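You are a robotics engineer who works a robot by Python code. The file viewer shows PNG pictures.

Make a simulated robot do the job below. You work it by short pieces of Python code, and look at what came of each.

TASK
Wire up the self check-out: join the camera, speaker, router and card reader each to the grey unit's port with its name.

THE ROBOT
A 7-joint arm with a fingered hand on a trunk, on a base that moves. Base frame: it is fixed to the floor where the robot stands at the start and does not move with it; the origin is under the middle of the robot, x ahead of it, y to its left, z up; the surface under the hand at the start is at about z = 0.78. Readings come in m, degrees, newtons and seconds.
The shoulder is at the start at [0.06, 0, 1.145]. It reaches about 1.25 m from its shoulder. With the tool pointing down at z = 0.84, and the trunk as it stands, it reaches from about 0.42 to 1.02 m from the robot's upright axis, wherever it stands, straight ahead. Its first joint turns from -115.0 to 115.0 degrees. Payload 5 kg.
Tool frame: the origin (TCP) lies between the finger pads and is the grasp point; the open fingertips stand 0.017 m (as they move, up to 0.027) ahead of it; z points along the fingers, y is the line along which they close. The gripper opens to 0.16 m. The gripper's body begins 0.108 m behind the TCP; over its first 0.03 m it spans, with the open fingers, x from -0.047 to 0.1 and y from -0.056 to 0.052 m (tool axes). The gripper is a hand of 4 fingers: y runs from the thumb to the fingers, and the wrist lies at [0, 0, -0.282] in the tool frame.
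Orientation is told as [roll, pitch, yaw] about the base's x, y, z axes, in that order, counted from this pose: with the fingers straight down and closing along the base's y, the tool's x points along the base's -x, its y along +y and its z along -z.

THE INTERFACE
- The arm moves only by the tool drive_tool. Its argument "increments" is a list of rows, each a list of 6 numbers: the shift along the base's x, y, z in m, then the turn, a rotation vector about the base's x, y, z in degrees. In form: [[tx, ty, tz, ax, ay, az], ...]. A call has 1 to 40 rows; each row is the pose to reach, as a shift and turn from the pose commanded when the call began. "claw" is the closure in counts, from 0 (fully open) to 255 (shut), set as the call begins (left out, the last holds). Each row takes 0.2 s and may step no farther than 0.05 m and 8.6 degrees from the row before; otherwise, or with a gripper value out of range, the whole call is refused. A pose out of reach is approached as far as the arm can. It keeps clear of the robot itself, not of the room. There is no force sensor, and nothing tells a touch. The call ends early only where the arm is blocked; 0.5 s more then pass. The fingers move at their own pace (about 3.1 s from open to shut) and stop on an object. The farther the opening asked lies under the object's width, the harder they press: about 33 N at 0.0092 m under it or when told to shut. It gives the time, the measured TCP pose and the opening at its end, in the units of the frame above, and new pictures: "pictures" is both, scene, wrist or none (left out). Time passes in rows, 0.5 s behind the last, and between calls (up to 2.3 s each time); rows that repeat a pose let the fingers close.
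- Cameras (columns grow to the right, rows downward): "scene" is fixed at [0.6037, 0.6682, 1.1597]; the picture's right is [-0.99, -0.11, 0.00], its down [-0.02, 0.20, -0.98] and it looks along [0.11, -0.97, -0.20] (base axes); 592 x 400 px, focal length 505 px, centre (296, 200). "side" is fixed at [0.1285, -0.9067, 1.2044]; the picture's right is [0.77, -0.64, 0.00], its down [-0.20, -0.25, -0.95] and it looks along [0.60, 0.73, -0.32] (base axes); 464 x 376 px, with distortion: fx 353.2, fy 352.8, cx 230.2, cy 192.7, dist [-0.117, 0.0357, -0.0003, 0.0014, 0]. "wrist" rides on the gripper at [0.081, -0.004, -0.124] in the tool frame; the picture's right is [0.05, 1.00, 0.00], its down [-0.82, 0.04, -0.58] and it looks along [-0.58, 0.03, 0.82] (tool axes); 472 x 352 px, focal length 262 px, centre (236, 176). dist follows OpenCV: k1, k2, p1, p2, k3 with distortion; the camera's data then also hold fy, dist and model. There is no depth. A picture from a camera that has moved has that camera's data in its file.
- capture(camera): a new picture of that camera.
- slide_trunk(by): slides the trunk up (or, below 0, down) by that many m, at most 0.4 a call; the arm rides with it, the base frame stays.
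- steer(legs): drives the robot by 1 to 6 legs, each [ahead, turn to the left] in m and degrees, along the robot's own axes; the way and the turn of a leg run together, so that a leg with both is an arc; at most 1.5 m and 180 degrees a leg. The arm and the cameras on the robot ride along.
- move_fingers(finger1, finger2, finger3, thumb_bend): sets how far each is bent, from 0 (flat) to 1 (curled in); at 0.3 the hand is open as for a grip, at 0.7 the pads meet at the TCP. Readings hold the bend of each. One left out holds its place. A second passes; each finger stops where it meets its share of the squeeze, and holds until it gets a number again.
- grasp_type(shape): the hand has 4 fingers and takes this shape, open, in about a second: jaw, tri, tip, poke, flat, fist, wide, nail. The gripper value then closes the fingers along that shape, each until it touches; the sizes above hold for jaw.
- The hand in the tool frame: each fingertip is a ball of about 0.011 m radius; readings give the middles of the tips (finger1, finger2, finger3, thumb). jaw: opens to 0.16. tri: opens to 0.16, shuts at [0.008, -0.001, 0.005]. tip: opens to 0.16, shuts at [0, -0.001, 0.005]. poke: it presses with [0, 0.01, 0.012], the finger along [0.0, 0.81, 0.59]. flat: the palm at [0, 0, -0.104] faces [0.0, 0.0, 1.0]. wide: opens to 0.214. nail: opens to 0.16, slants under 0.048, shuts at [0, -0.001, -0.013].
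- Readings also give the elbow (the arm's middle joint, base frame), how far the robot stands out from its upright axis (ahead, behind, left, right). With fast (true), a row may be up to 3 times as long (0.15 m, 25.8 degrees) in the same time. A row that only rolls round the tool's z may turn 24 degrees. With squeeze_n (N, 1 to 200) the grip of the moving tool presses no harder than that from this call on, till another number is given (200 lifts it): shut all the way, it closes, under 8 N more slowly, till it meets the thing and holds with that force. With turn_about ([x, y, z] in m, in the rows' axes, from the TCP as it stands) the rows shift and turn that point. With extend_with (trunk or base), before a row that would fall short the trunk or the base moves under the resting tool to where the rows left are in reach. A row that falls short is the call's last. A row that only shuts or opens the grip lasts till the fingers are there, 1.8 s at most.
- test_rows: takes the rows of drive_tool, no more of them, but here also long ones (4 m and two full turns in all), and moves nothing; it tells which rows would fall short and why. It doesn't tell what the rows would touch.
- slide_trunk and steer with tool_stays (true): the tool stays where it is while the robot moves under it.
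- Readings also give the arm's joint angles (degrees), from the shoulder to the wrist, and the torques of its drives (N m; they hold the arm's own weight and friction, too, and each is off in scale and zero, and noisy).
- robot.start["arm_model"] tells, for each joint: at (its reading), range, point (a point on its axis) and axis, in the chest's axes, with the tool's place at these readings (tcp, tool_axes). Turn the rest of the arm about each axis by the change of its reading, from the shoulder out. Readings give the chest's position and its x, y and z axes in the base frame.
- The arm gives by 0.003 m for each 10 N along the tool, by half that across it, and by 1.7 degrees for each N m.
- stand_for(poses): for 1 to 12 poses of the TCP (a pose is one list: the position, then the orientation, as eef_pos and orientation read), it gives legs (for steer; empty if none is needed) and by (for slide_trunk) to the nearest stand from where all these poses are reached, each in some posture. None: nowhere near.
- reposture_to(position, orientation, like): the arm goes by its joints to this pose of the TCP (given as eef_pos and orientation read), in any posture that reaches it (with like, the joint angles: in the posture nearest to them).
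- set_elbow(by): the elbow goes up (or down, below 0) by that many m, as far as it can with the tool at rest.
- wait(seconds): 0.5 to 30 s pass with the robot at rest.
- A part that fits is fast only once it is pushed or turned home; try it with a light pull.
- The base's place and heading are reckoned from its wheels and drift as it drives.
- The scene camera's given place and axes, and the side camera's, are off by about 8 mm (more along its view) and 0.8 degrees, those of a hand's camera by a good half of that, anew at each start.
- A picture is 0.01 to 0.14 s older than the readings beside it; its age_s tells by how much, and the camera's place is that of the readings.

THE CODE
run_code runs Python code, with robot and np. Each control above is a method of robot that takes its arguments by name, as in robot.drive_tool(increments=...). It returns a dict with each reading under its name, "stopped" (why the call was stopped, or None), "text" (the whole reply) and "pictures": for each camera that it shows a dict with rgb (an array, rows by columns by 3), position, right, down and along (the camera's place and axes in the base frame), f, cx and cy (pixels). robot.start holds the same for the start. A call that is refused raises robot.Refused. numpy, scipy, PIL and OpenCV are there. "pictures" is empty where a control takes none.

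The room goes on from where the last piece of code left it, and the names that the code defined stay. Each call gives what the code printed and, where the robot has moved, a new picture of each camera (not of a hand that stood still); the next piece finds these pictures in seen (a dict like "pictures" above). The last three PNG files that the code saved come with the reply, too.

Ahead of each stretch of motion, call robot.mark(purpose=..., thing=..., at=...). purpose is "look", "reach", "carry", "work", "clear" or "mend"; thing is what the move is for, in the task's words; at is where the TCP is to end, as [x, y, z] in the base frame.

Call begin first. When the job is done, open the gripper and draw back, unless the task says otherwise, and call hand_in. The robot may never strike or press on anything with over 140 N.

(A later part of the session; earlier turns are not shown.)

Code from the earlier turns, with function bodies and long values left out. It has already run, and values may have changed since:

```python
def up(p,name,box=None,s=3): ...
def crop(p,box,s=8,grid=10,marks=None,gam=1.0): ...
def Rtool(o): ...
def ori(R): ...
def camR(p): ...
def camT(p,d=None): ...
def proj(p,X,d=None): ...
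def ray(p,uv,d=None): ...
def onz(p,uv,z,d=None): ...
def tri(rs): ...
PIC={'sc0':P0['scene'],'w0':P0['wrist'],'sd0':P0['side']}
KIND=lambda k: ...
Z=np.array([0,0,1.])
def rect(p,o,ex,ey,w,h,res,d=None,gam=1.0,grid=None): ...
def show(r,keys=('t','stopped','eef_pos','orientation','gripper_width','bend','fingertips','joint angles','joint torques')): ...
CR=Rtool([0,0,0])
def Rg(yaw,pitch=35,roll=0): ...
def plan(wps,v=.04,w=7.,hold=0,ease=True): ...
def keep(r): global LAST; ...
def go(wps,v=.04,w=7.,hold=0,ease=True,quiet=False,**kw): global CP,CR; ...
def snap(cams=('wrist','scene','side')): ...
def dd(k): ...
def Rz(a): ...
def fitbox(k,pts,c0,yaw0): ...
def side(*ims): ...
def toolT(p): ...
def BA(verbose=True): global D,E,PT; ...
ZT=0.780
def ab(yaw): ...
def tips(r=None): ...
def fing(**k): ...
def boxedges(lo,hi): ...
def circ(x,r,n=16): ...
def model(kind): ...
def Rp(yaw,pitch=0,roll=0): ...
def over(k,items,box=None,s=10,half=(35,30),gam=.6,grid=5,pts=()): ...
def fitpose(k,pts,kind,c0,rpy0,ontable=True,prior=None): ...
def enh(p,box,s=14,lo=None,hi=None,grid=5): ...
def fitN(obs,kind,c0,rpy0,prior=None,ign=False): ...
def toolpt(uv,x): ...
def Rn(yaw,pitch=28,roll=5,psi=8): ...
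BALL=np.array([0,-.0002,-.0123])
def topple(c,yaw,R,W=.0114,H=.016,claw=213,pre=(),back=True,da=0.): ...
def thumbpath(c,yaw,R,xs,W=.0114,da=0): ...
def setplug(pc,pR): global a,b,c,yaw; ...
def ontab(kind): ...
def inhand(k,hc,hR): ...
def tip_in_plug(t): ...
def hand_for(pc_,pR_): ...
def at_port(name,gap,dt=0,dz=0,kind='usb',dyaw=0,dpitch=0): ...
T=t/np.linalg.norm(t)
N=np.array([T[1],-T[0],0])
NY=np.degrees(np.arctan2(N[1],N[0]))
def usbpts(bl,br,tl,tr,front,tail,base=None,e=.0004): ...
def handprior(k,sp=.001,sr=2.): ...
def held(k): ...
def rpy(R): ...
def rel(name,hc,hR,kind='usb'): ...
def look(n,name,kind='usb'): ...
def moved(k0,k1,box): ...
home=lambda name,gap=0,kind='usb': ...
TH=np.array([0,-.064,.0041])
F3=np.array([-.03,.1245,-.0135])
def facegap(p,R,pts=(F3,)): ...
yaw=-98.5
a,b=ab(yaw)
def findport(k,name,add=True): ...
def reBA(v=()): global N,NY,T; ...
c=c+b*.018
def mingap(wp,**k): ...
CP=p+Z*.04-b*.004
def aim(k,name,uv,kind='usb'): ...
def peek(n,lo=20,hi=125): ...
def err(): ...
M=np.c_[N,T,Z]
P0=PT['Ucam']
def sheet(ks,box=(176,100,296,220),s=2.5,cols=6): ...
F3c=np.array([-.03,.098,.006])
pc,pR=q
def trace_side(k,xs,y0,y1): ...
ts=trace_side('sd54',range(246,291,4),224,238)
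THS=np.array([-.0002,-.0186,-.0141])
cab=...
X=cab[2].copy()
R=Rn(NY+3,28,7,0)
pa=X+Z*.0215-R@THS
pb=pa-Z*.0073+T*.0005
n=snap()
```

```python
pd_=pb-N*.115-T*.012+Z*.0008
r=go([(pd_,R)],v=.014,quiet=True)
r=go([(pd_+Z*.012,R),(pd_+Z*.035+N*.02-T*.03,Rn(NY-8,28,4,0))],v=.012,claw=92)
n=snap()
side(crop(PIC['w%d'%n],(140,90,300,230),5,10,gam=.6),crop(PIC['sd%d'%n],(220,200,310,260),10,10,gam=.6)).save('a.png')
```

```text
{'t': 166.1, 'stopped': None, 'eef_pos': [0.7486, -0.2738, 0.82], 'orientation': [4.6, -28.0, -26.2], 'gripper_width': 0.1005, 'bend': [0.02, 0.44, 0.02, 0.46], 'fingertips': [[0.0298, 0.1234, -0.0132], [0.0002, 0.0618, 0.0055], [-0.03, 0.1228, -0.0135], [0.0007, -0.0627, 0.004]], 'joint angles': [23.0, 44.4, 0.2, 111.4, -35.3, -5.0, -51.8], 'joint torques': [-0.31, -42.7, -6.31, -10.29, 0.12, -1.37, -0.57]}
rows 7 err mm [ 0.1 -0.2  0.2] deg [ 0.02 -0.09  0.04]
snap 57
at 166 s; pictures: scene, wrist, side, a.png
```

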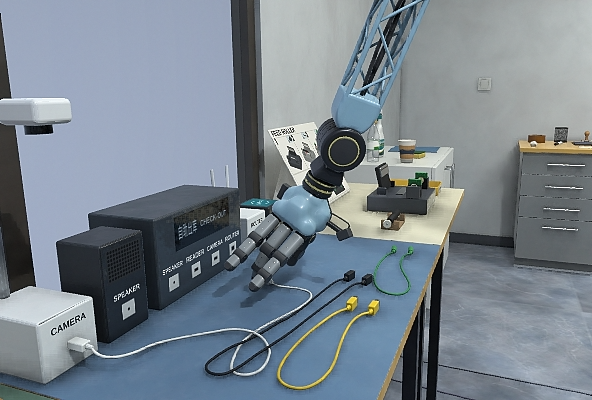

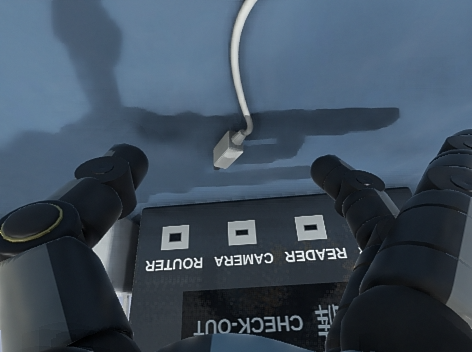

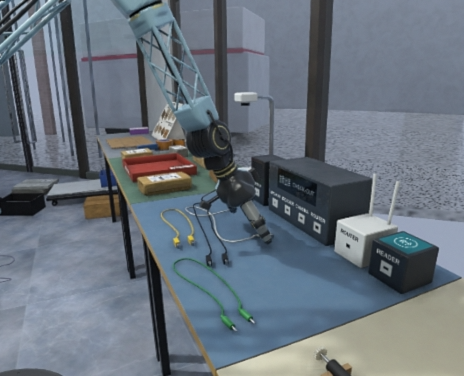

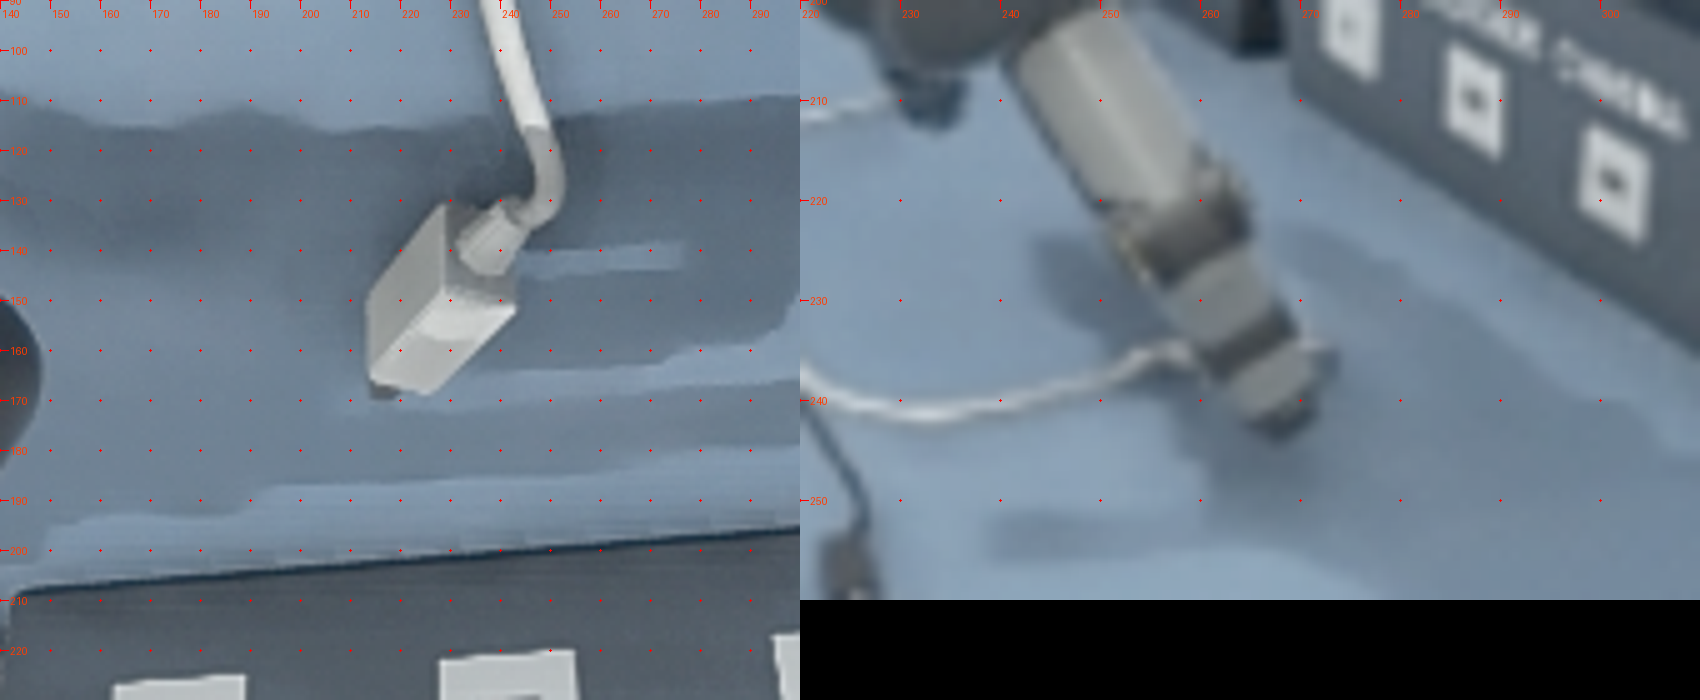

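```python
flatp=lambda kind:(lambda c_,R_:ontab(kind)(c_,R_)+[R_[2,0]/.02,R_[2,2]/.02])
q=fitN({'w57':{(-1,-1,1):(229,130.3),(-1,1,1):(229.4,147.6),(-1,1,-1):(243.6,151),(1,1,1):(213.6,166),(1,1,-1):(225.3,169),(1,-1,1):(213,150.3),('p',-.0225,0,0):(243.5,132.8)}},'usb',[.76,-.28,.788],[-50,0,90],prior=flatp('usb'))
pc,pR=q;setplug(pc,pR)
print('plug',np.round((pc-P0)@M*1e3,1),'heading',yaw-NY)
F2=np.array([0,.0618,.0055])
ARC2=[(24,19),(21.5,19.2),(15.2,23.8),(9.5,26),(5.7,25.2),(2,24),(-2,22.9),(-4,22.4)]
def fingpath(c,yaw,R,xs,W=.0114,da=0):
    a,b=ab(yaw);return [(c+a*da-b*(W/2-x*1e-3)+Z*h*1e-3-R@F2,R) for x,h in xs]
for psi in(0,10,20):
    R=Rn(yaw,28,2,psi)
    for w in fingpath(c,yaw,R,[ARC2[0],ARC2[-1]]):
        print(psi,facegap(w[0],R,(F3,)),[np.round((w[0]+R@t-P0)@M*1e3+[0,0,39]) for t in(TH,[.03,.1234,-.0132])])
over('w57',[('usb',)+q],s=10,half=(35,35)).save('a.png')
```

```text
[  0.7693  -0.2839   0.7882 -50.6724  -1.5501  90.5194] sd [0.5 0.2 0.3 0.6 0.5 0.8] [-0.3 -2.3  0.8  0.6  0.8  1.5 -1.2  1.2  1.8  1.3 -0.5 -2.5 -1.2  0.6 -0.6  1.4 -0.5]
plug [-119.1    0.6  -30.9] heading -34.59243144073592
0 [0.059] [array([-181.,  -87.,   16.]), array([-103.,   86.,   23.])]
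0 [0.075] [array([-197., -111.,   19.]), array([-119.,   63.,   27.])]
10 [0.067] [array([-162.,  -98.,   16.]), array([-115.,   86.,   23.])]
10 [0.083] [array([-178., -121.,   19.]), array([-131.,   63.,   27.])]
20 [0.076] [array([-141., -106.,   16.]), array([-127.,   84.,   23.])]
20 [0.092] [array([-157., -129.,   19.]), array([-143.,   61.,   27.])]
at 166 s; pictures: a.png
```

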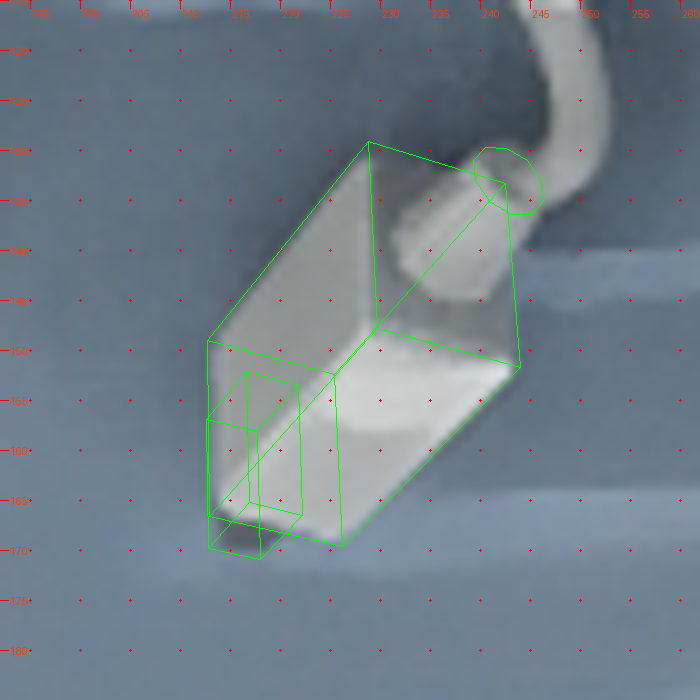

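```python
R=Rn(yaw,28,-.5,10)
wp=fingpath(c,yaw,R,[(27,32)]+ARC2,da=-.002)
robot.mark(purpose='mend',thing='white camera cable plug',at=wp[-1][0].tolist())
r=go(wp,v=[.015,.007,.004]+[.0035]*6)
n=snap()
side(crop(PIC['w%d'%n],(230,100,380,220),6,10,gam=.6),crop(PIC['sc%d'%n],(240,255,310,305),10,10,gam=.6)).save('a.png')
```

```text
{'t': 169.3, 'stopped': None, 'eef_pos': [0.7189, -0.3348, 0.8078], 'orientation': [-0.5, -28.1, -40.2], 'gripper_width': 0.1025, 'bend': [0.03, 0.44, 0.02, 0.45], 'fingertips': [[0.0303, 0.1217, -0.0137], [0.0002, 0.0618, 0.0055], [-0.03, 0.1228, -0.0135], [-0.0002, -0.0637, 0.0034]], 'joint angles': [11.2, 47.1, -15.8, 110.7, -24.7, -3.4, -44.0], 'joint torques': [1.26, -43.12, -9.41, -10.3, -0.11, -1.1, -0.46]}
rows 15 err mm [ 0.5 -1.2  0. ] deg [-0.02 -0.11  0.24]
snap 58
at 170 s; pictures: scene, wrist, side, a.png
```

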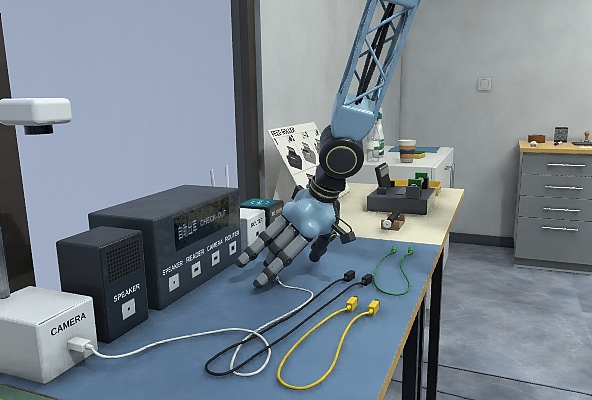

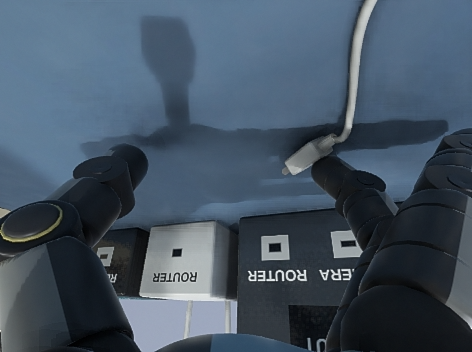

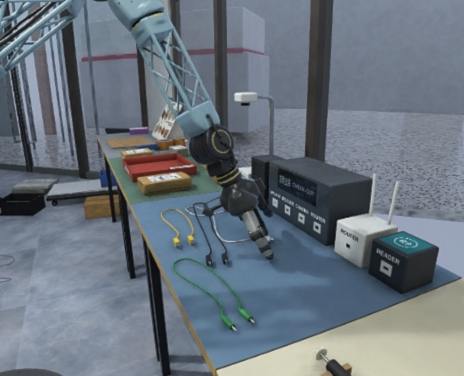

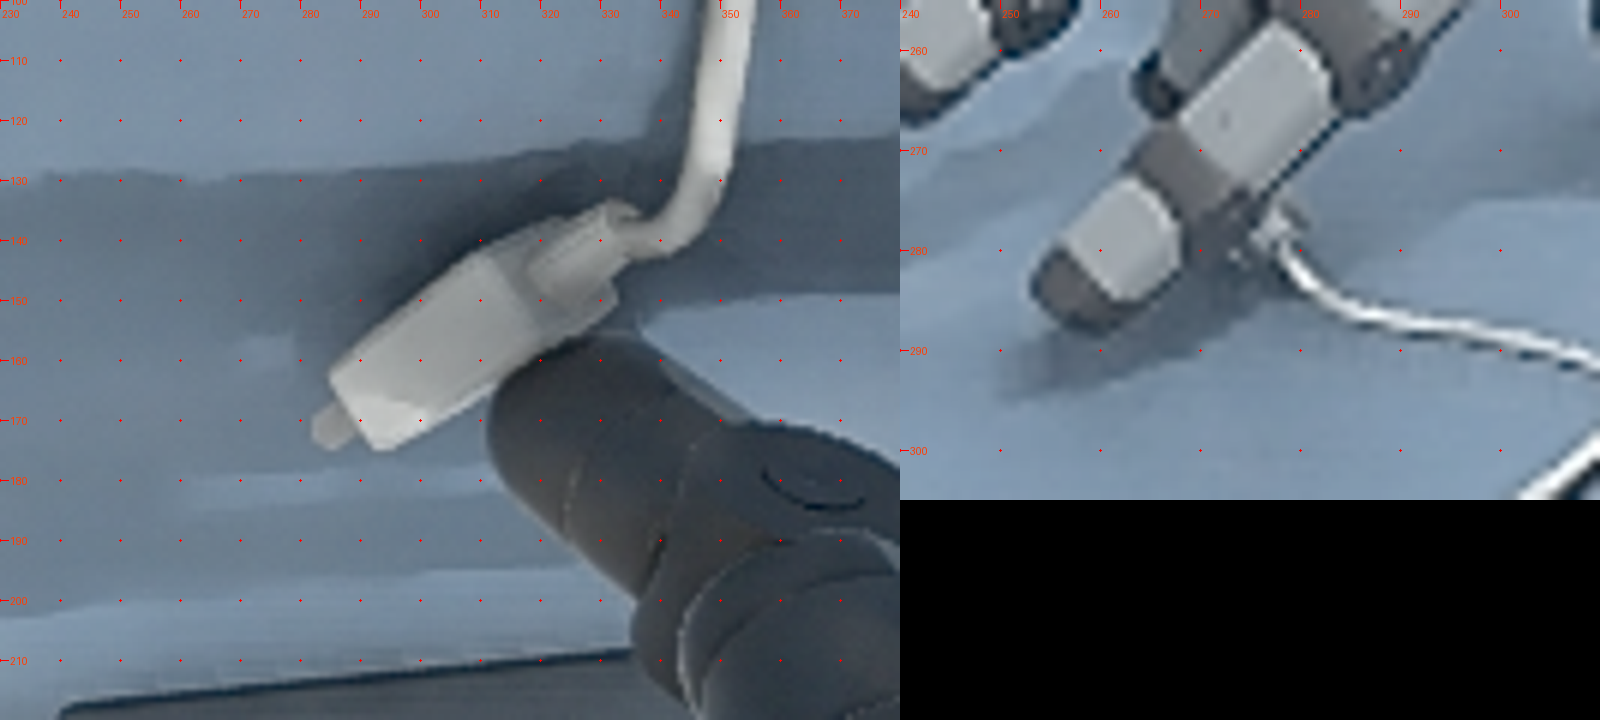

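```python
q=fitN({'w58':{(-1,1,1):(310,141.3),(-1,1,-1):(321,156.5),(-1,-1,-1):(333.5,150),(1,1,1):(284.3,162.3),(1,1,-1):(293,176),('p',-.0225,0,0):(334,138.5),('p',.021,.006,0):(283.5,173)}},'usb',[.76,-.295,.79],[-50,0,130],prior=ontab('usb'))
print(np.round((tips()[1]-q[0])@q[1]*1e3,1), np.round((q[0]-c)@np.c_[a,b,Z]*1e3,1),np.round((tips()[1]-c)@np.c_[a,b,Z]*1e3,1))
side(over('w58',[('usb',)+q],s=10,half=(40,35)),over('sc58',[('usb',)+q],s=16,half=(20,20))).save('a.png')
```

```text
[  0.7581  -0.2999   0.7898 -65.4595  -2.7193 144.5279] sd [0.5 0.2 0.3 0.6 0.6 1.3] [ 1.4  0.4 -0.2  0.3  0.9  0.1 -0.5  0.  -0.4 -0.1 -1.3 -0.8  0.2  0.  -0. ]
[ -7.9   2.  -14.5] [  5.3 -18.8   9.8] [ -1.2 -10.1  22.4]
at 170 s; pictures: a.png
```

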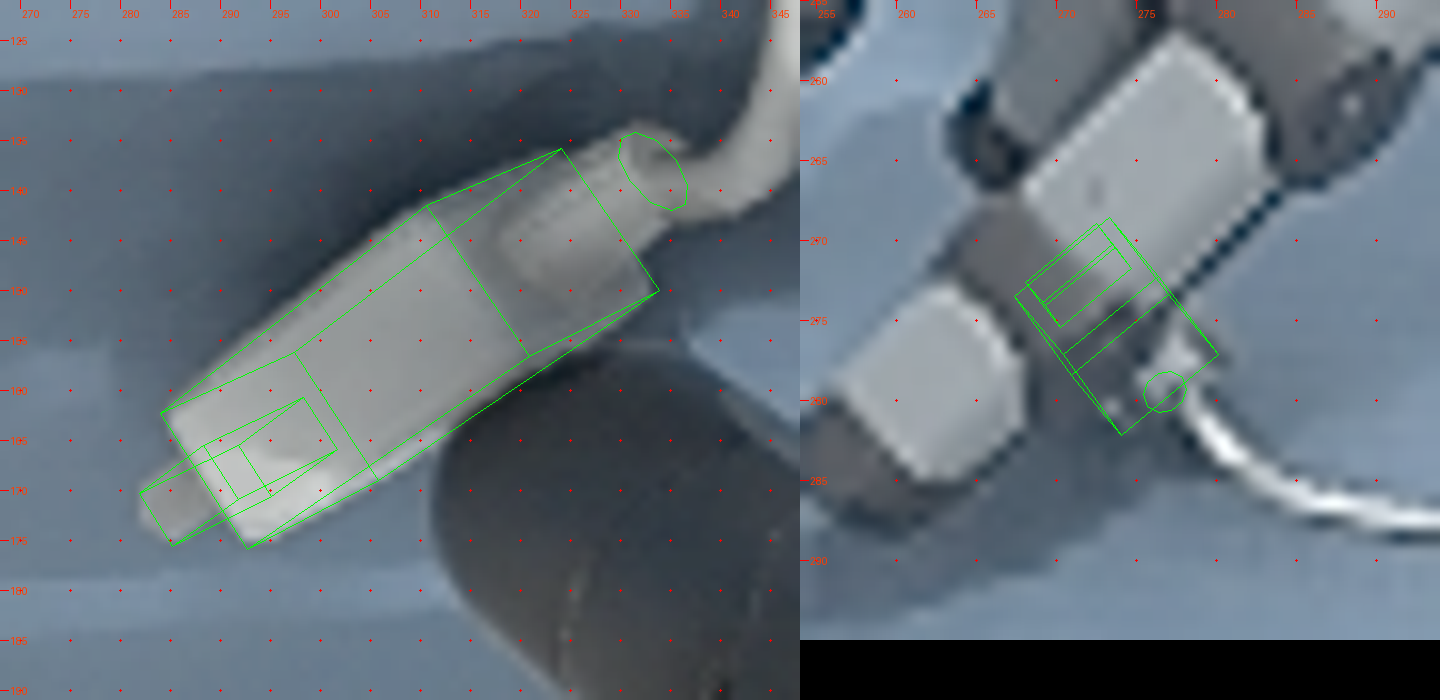

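```python
a2,b2=ab(-63)
r=go([(CP-b2*.005+Z*.0002,CR),(CP-b2*.011-Z*.0003,CR)],v=.003,hold=2)
n=snap()
side(crop(PIC['w%d'%n],(250,110,370,200),8,5,gam=.6),crop(PIC['sc%d'%n],(250,255,300,295),16,5,gam=.6)).save('a.png')
```

```text
{'t': 171.3, 'stopped': None, 'eef_pos': [0.7092, -0.3377, 0.8091], 'orientation': [-0.5, -28.1, -40.2], 'gripper_width': 0.1023, 'bend': [0.03, 0.44, 0.02, 0.44], 'fingertips': [[0.0303, 0.1217, -0.0137], [0.0002, 0.0618, 0.0055], [-0.03, 0.1228, -0.0135], [-0.0002, -0.0637, 0.0034]], 'joint angles': [11.6, 46.7, -16.1, 111.8, -25.0, -4.3, -44.3], 'joint torques': [0.71, -41.47, -10.53, -9.71, 0.1, -0.9, -0.44]}
rows 8 err mm [0.6 0.9 1.6] deg [-0.02 -0.11  0.24]
snap 59
at 171 s; pictures: scene, wrist, side, a.png
```

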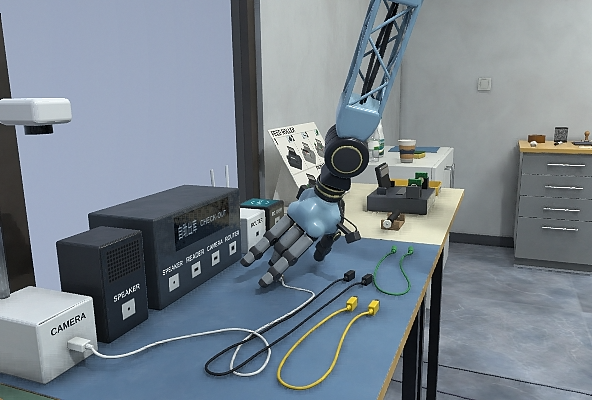

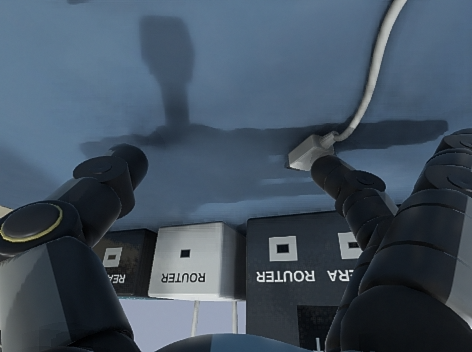

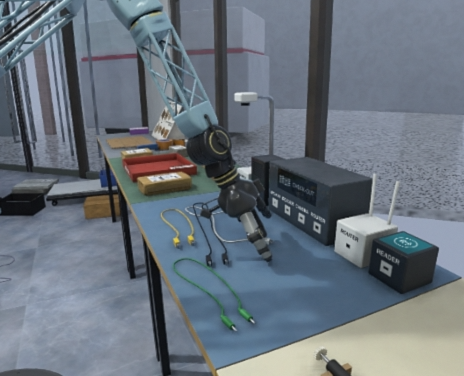

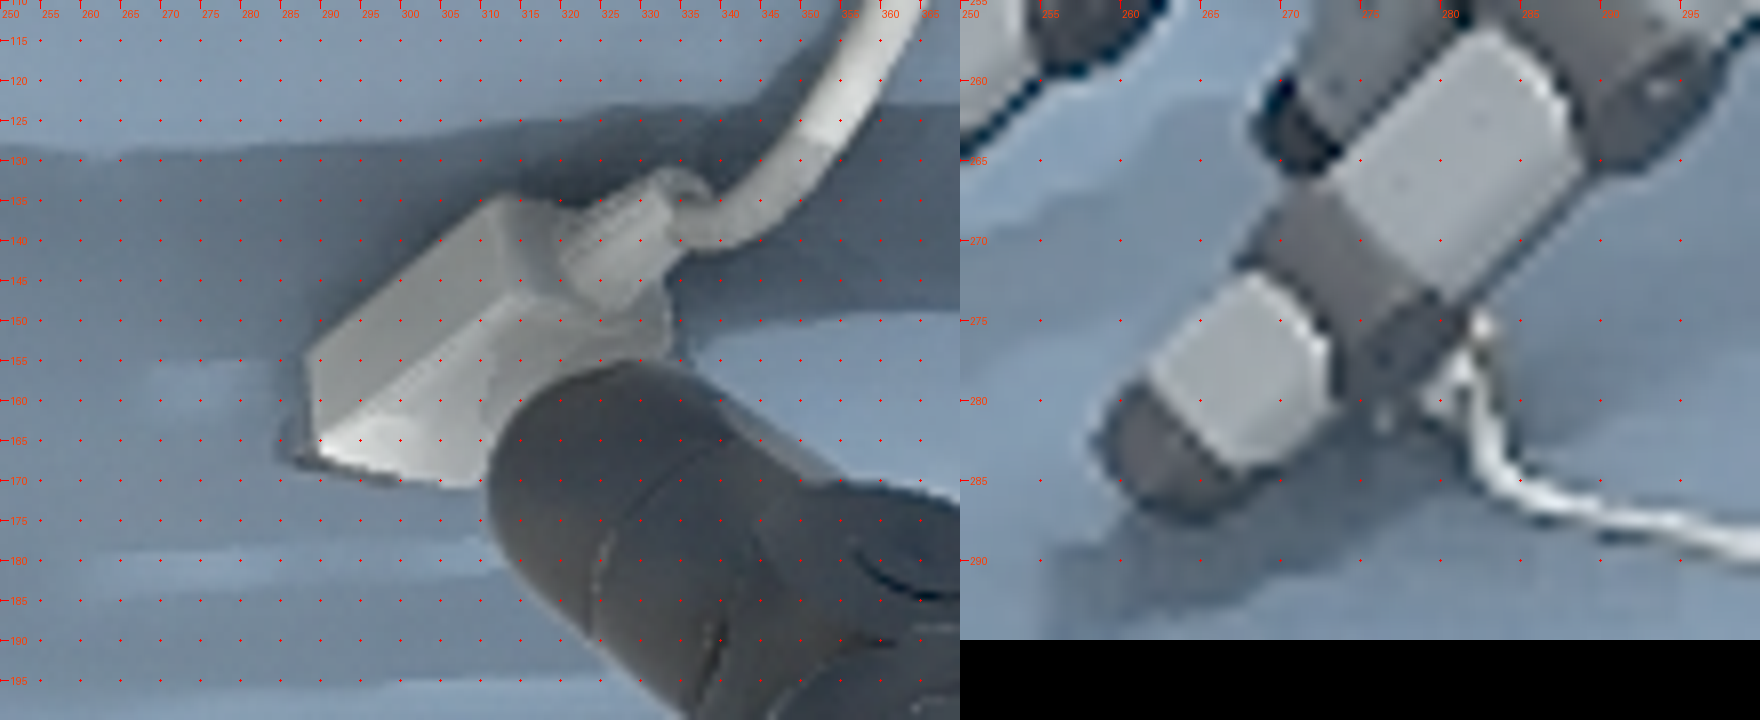

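```python
q=fitN({'w59':{(-1,-1,-1):(312,133.8),(-1,-1,1):(313,147),(-1,1,1):(334.5,153),(1,-1,1):(289.3,167),(1,-1,-1):(287.7,154.5),('p',-.0225,0,0):(334.8,135.3)}},'usb',[.75,-.305,.786],[-60,0,0],prior=ontab('usb'))
pc,pR=q;setplug(pc,pR);print(np.round((pc-P0)@M*1e3,1),yaw-NY)
R=Rn(yaw,28,5,9)
ph=c-a*.0095+Z*.045-R@BALL
print(facegap(ph,R,(F3,F3c)))
robot.mark(purpose='mend',thing='white camera cable plug',at=(ph-Z*.023).tolist())
r=go([(CP+Z*.006,CR)],v=.002,ease=False,quiet=True)
r=go([(CP+Z*.012+b*.01,CR),(ph,R)],v=[.008,.012],claw=212,hold=3)
n=snap()
side(over('w%d'%n,[('usb',pc,pR)],s=10,half=(40,35)),crop(PIC['sc%d'%n],(250,255,300,295),16,5,gam=.6)).save('a.png')
```

```text
[  0.7489  -0.3031   0.786  -61.4652  -1.4759   0.4101] sd [0.5 0.2 0.4 0.8 0.7 1.4] [ 0.1 -2.2  2.3  0.6  0.4  1.4 -0.5  1.1  0.5 -0.9 -2.8 -0.1 -0.1]
[-133.4  -23.5  -33.1] -45.38515306492118
[0.046, 0.054]
{'t': 174.7, 'stopped': None, 'eef_pos': [0.7492, -0.2982, 0.8139], 'orientation': [5.3, -28.0, -54.7], 'gripper_width': 0.0273, 'bend': [0.01, 0.68, 0.02, 0.54], 'fingertips': [[0.0299, 0.1246, -0.0147], [-0.0003, 0.0241, -0.0117], [-0.03, 0.1228, -0.0135], [0.0, -0.026, -0.0135]], 'joint angles': [4.8, 47.8, -18.4, 108.4, -16.0, -0.1, -34.9], 'joint torques': [-0.44, -41.6, -10.91, -10.32, -0.06, -1.34, -0.41]}
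rows 11 err mm [ 0.4  0.4 -0.3] deg [-0.28  0.19  0.25]
snap 60
at 175 s; pictures: scene, wrist, side, a.png
```

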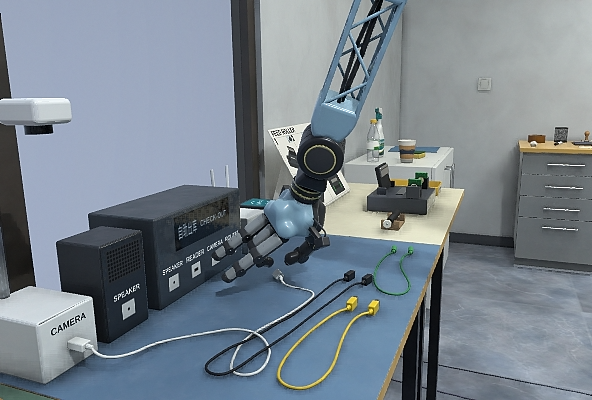

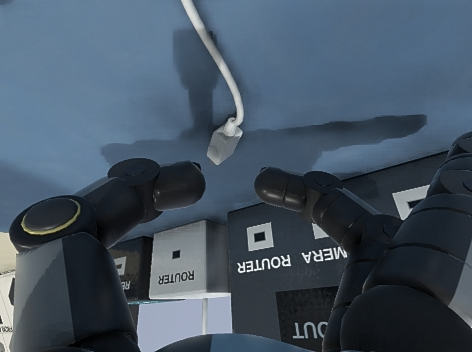

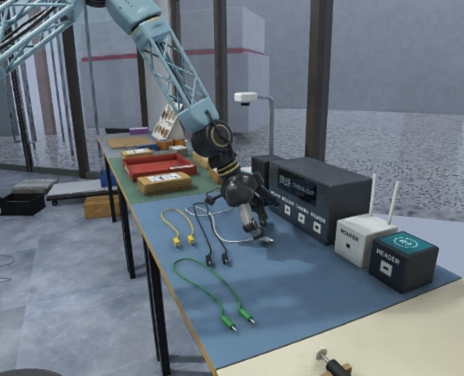

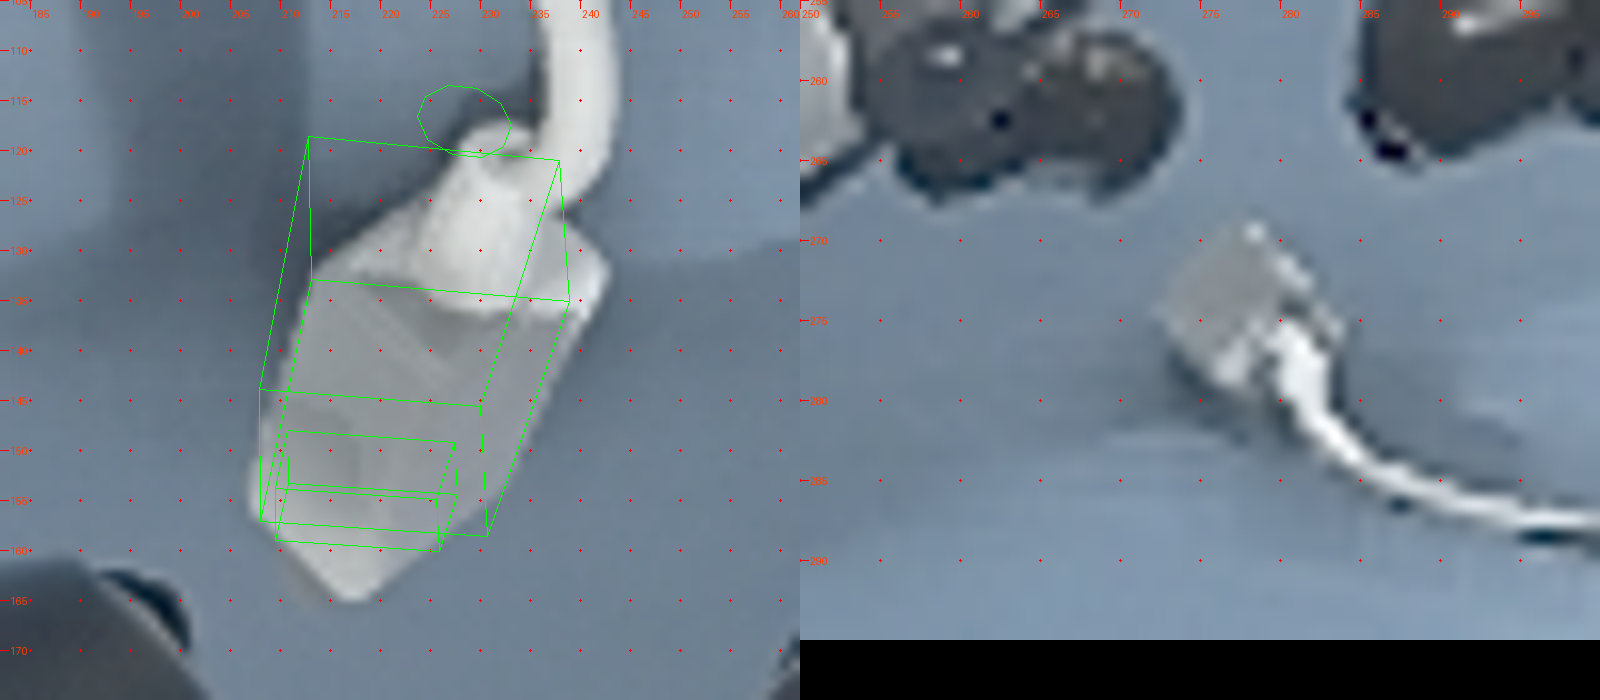

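```python
q=fitN({'w60':{(-1,-1,-1):(212.8,132),(-1,1,1):(243.3,131.5),(-1,-1,1):(227.5,143),(1,-1,1):(217,165.8),(1,-1,-1):(206.5,156),(1,1,1):(231.7,154.5),('p',-.0225,0,0):(232.5,121)}},'usb',[.75,-.30,.789],[-60,0,-35],prior=ontab('usb'))
pc,pR=q;setplug(pc,pR);print(np.round((pc-P0)@M*1e3,1),yaw-NY)
side(over('w60',[('usb',pc,pR)],s=10,half=(40,35)),over('sc60',[('usb',pc,pR)],s=16,half=(20,20))).save('a.png')
```

```text
[  0.7489  -0.3019   0.7898 -65.3622  -1.5787 -45.3793] sd [0.3 0.4 0.3 0.5 0.6 0.9] [ 1.1 -1.2  0.4 -1.7 -1.2  1.3  0.5  1.8 -2.  -0.3  1.2 -0.4  0.1  0.9 -0.5]
[-133.8  -22.3  -29.3] -49.282170682481016
at 175 s; pictures: a.png
```

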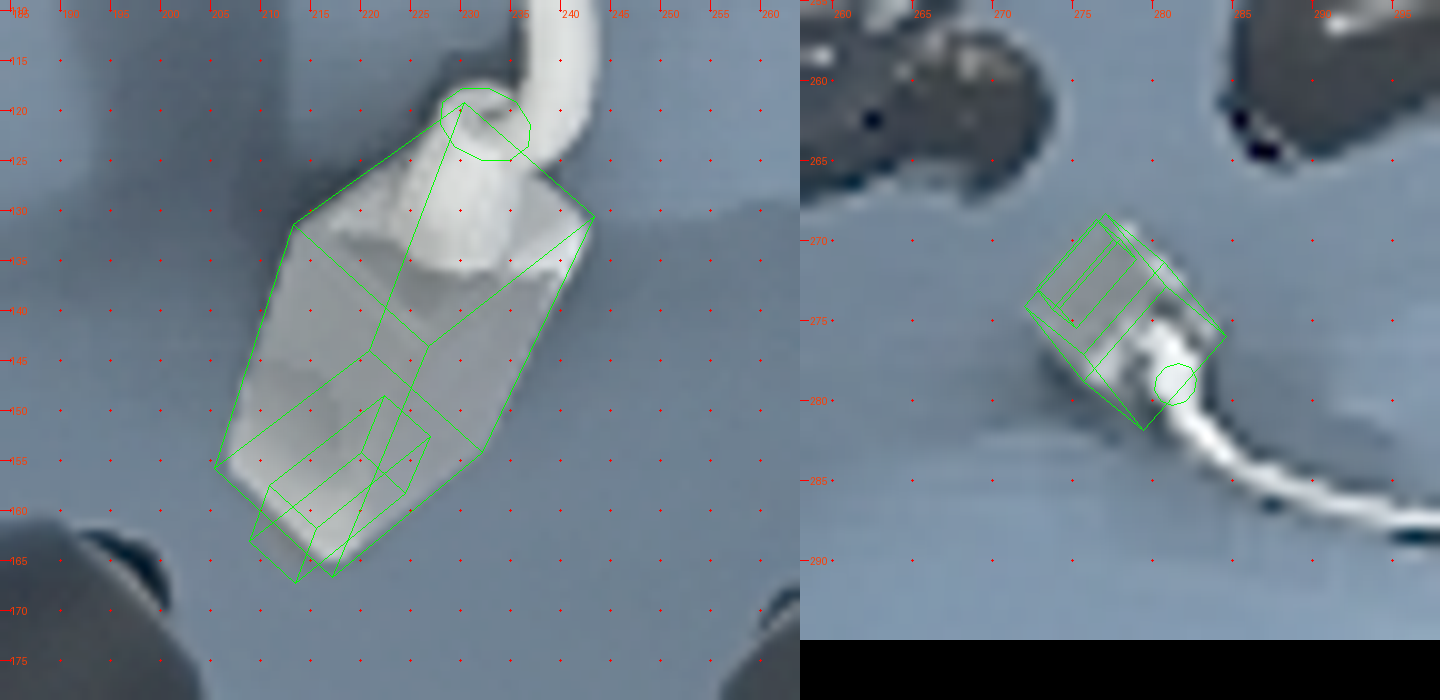

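```python
R=Rn(yaw,28,6,16)
ph=c-a*.0105-b*.002+Z*.021-R@BALL
r=go([(ph+Z*.008,R),(ph,R),(ph-b*.017,R)],v=[.008,.004,.0035])
n=snap()
side(crop(PIC['w%d'%n],(190,125,290,205),9,5,gam=.6),crop(PIC['sc%d'%n],(255,255,305,295),16,5,gam=.6)).save('a.png')
```

```text
{'t': 177.3, 'stopped': None, 'eef_pos': [0.7337, -0.3044, 0.7905], 'orientation': [6.6, -27.9, -52.5], 'gripper_width': 0.0277, 'bend': [0.01, 0.68, 0.02, 0.54], 'fingertips': [[0.0299, 0.1246, -0.0147], [-0.0003, 0.0241, -0.0117], [-0.03, 0.1228, -0.0135], [0.0, -0.026, -0.0135]], 'joint angles': [7.8, 49.0, -16.7, 110.9, -18.0, -5.9, -36.6], 'joint torques': [-0.24, -42.1, -11.47, -9.66, 0.11, -1.27, -0.34]}
rows 11 err mm [ 1.7 -0.6  0.3] deg [-0.15  0.09 -0.04]
snap 61
at 178 s; pictures: scene, wrist, side, a.png
```

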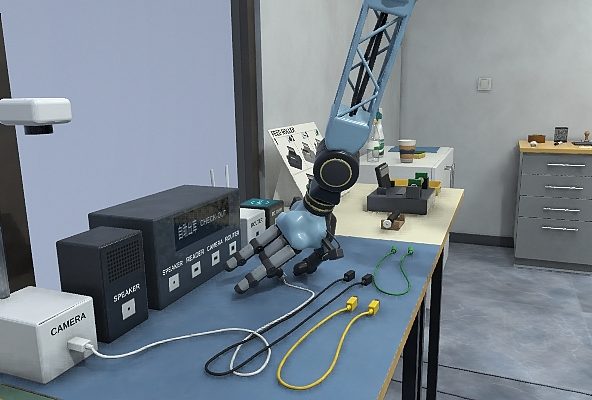

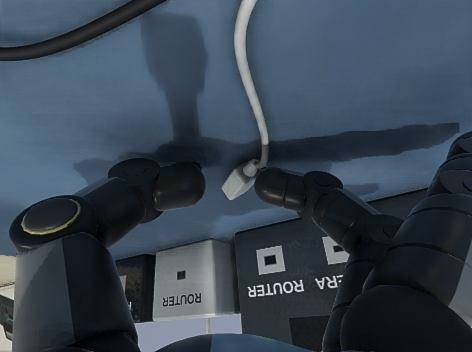

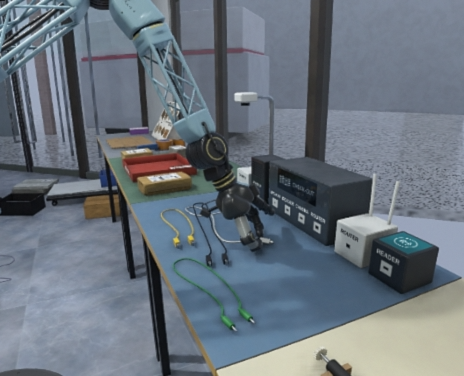

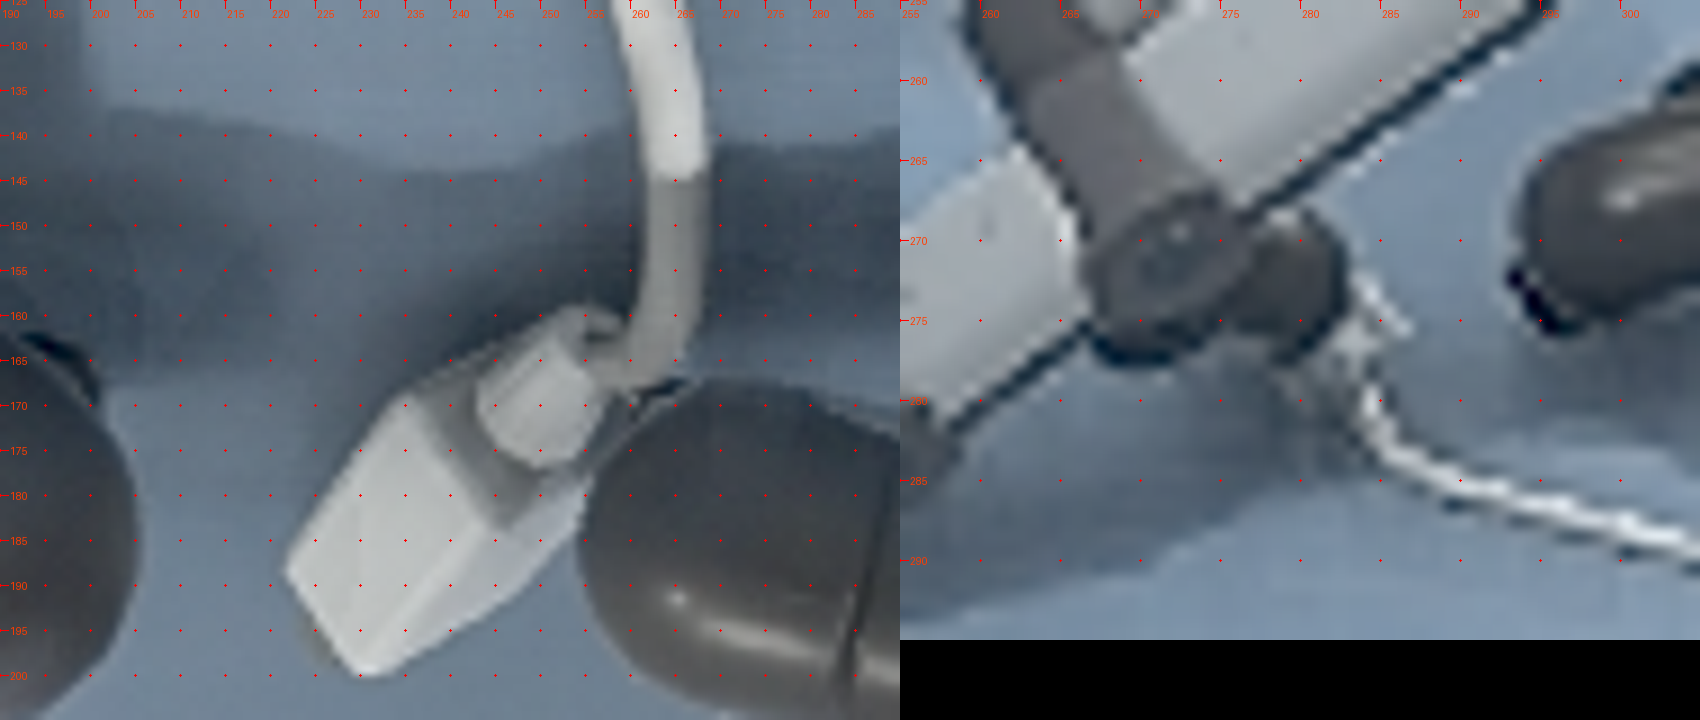

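```python
q=fitN({'w61':{(-1,-1,-1):(235,168.7),(-1,-1,1):(245.7,184.5),(1,-1,1):(230.7,201),(1,-1,-1):(221.2,188),(1,1,1):(247,191),('p',-.0225,0,0):(255.7,162.5)}},'usb',[.74,-.305,.789],[-60,0,-35],prior=ontab('usb'))
pc,pR=q;setplug(pc,pR);print(np.round((pc-P0)@M*1e3,1),yaw-NY)
print(np.round((tips()-c)@np.c_[a,b,Z]*1e3,1))
side(over('w61',[('usb',pc,pR)],s=10,half=(40,35)),over('sc61',[('usb',pc,pR)],s=16,half=(20,20))).save('a.png')
```

```text
[  0.7432  -0.3069   0.7891 -67.1277  -0.5533 -33.6277] sd [0.5 0.5 0.3 0.5 0.5 1.1] [-0.9 -0.1  0.4 -1.3 -0.4  0.9 -0.9 -0.   1.2 -0.6  0.6  1.3 -0.2]
[-137.9  -28.7  -29.9] -51.047680578673344
[[-75.4 100.3  22.1]
 [-17.9  12.5  23.4]
 [-23.2 112.2  48.9]
 [ -3.8 -35.5  19.7]]
at 178 s; pictures: a.png
```

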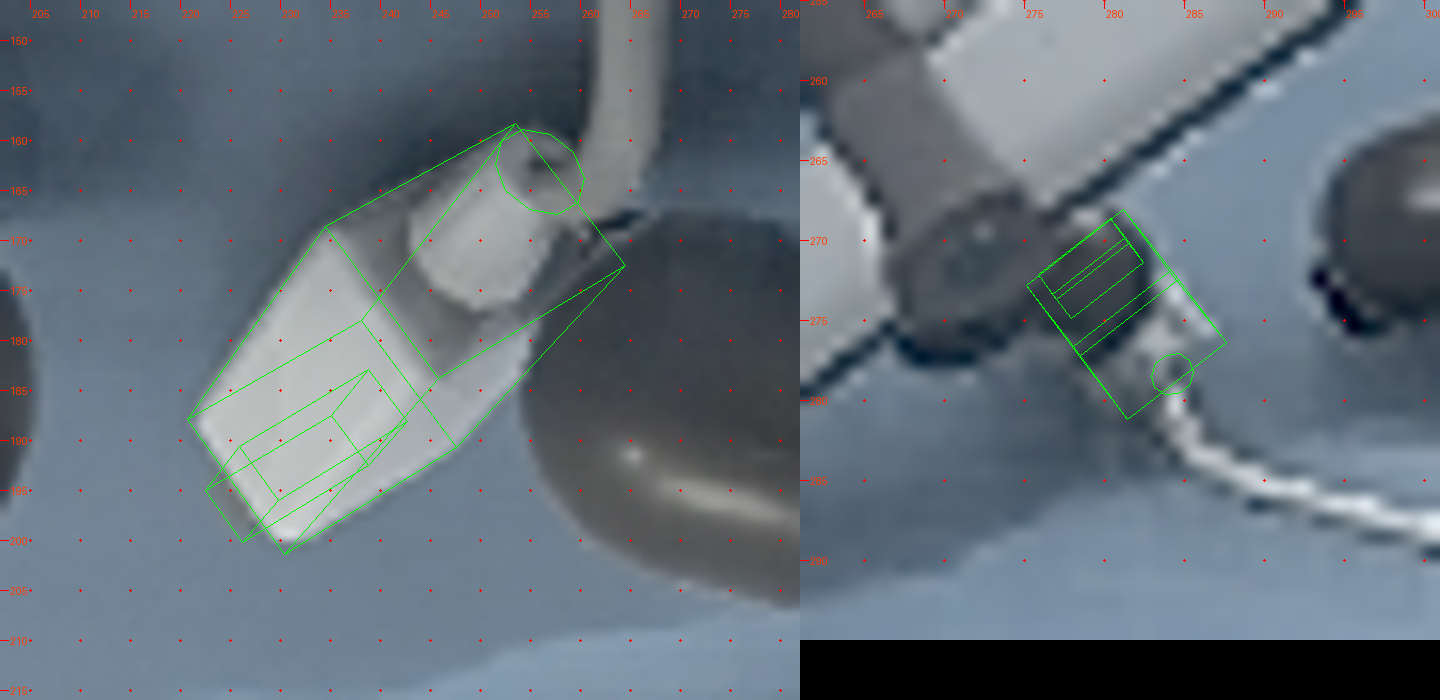

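```python
R=Rn(yaw,28,5,10)
F2s=np.array([-.0003,.0241,-.0117])
fp=lambda aa,bb,hh:(c+a*aa*1e-3+b*bb*1e-3+Z*hh*1e-3-R@F2s,R)
r=go([fp(-16,19,23),fp(-11,21,19.7),fp(-11,15,19.5),fp(-10,2,19.5)],v=[.005,.004,.004,.0035])
n=snap()
side(crop(PIC['w%d'%n],(190,125,290,205),9,5,gam=.6),crop(PIC['sc%d'%n],(255,255,305,295),16,5,gam=.6)).save('a.png')
```

```text
{'t': 179.8, 'stopped': None, 'eef_pos': [0.7235, -0.3147, 0.7873], 'orientation': [5.6, -27.7, -59.7], 'gripper_width': 0.0277, 'bend': [0.01, 0.68, 0.02, 0.54], 'fingertips': [[0.0299, 0.1246, -0.0147], [0.0004, 0.0238, -0.0109], [-0.03, 0.1228, -0.0135], [0.0, -0.026, -0.0135]], 'joint angles': [4.2, 50.4, -20.6, 109.8, -13.2, -2.5, -32.6], 'joint torques': [0.55, -42.46, -11.3, -10.1, -0.06, -1.23, -0.37]}
rows 10 err mm [-1.  -0.9  0.3] deg [0.13 0.14 0.05]
snap 62
at 180 s; pictures: scene, wrist, side, a.png
```

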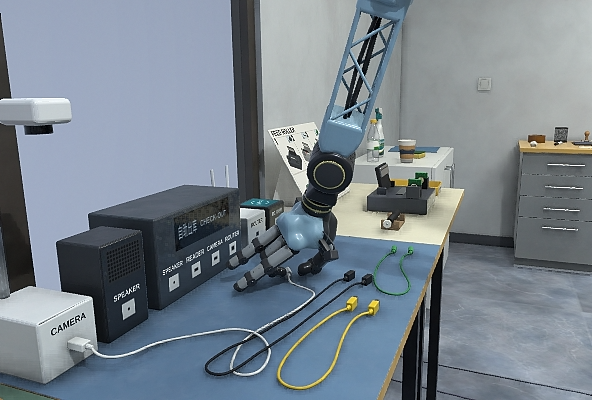

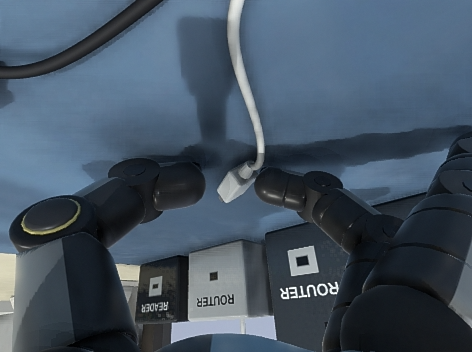

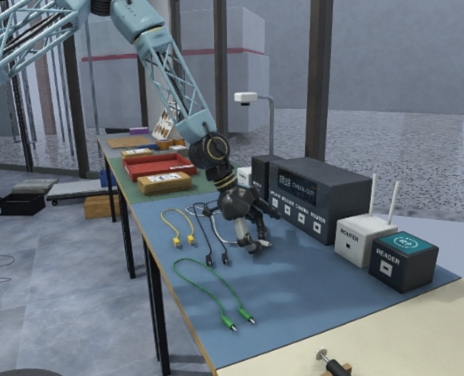

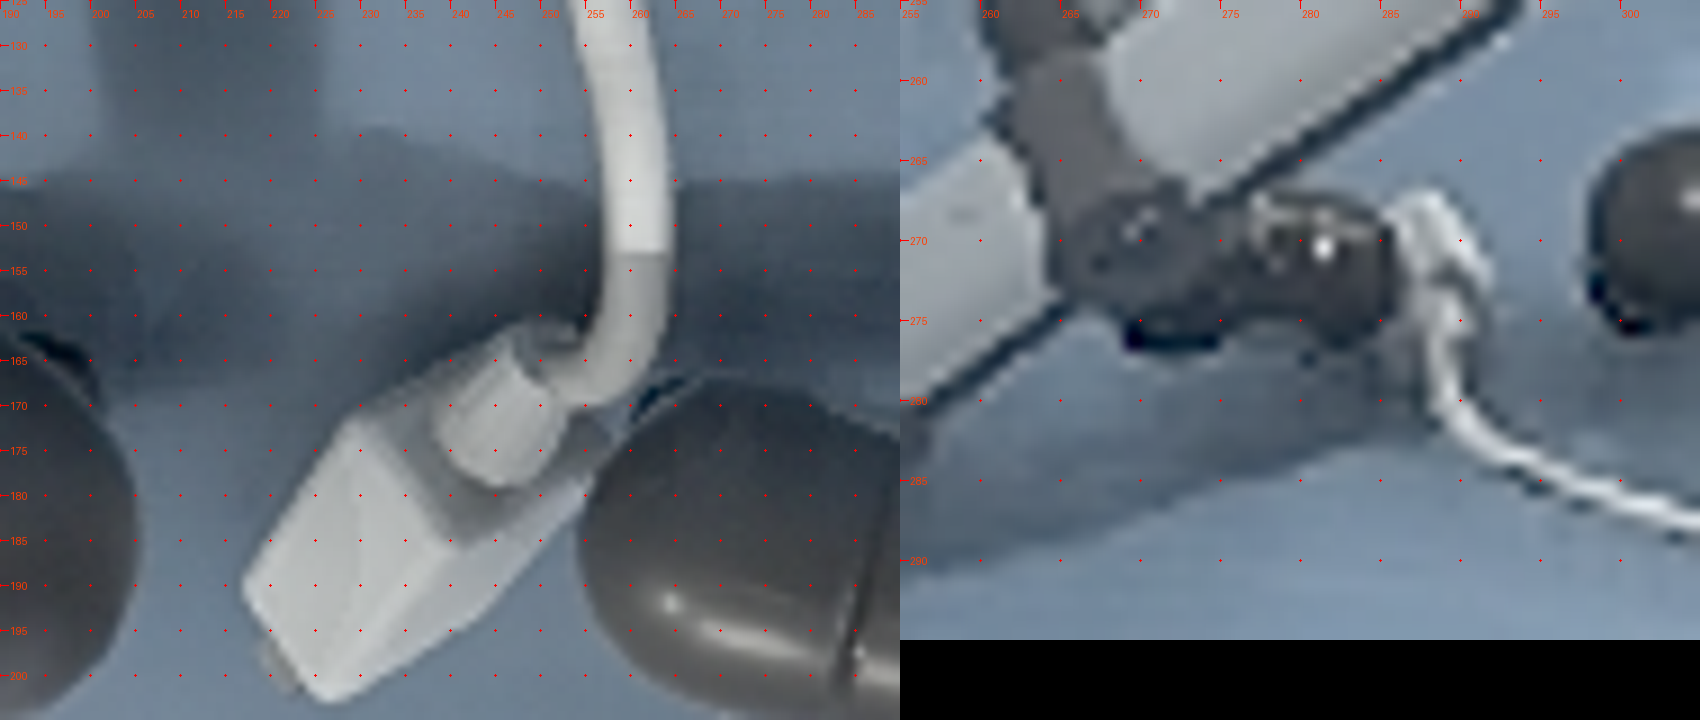

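```python
q=fitN({'w62':{(-1,-1,-1):(229.3,171.5),(-1,-1,1):(240.5,186.5),(1,-1,1):(226.3,204),(1,-1,-1):(216.5,190.5),(1,1,1):(243,193.5),(-1,1,1):(258,174),('p',-.0225,0,0):(250,164.5)}},'usb',[.735,-.32,.789],[-70,0,-35],prior=ontab('usb'))
pc,pR=q;setplug(pc,pR);print(np.round((pc-P0)@M*1e3,1),yaw-NY)
print(np.round((tips()-c)@np.c_[a,b,Z]*1e3,1))
cab=[onz(PIC['w62'],uv,ZT+h,dd('w62')) for uv,h in[((258,165),.007),((261,150),.004),((255,122),.002),((241,72),.002),((233,30),.002),((236,2),.002)]]
print(np.round((np.array(cab)-c)@np.c_[a,b,Z]*1e3,1))
side(over('w62',[('usb',pc,pR)],s=10,half=(40,35)),over('sc62',[('usb',pc,pR)],s=16,half=(20,20))).save('a.png')
```

```text
[  0.7322  -0.3188   0.7891 -73.7425  -0.8694 -35.9646] sd [0.4 0.5 0.3 0.5 0.5 0.9] [-1.9 -0.7 -0.3 -0.  -0.6  1.  -1.6  0.8  1.1 -1.3  3.2  0.3  0.2  0.9 -1.2]
[-145.2  -43.2  -30. ] -57.66246635087459
[[-73.9 102.3  17.1]
 [-18.1  13.2  18.8]
 [-21.4 113.7  43.8]
 [ -4.7 -34.8  16.9]]
[[-20.7   5.7   7. ]
 [-31.3   3.2   4. ]
 [-50.   -8.1   2. ]
 [-75.2 -24.4   2. ]
 [-89.6 -32.4   2. ]
 [-97.8 -34.3   2. ]]
at 180 s; pictures: a.png
```

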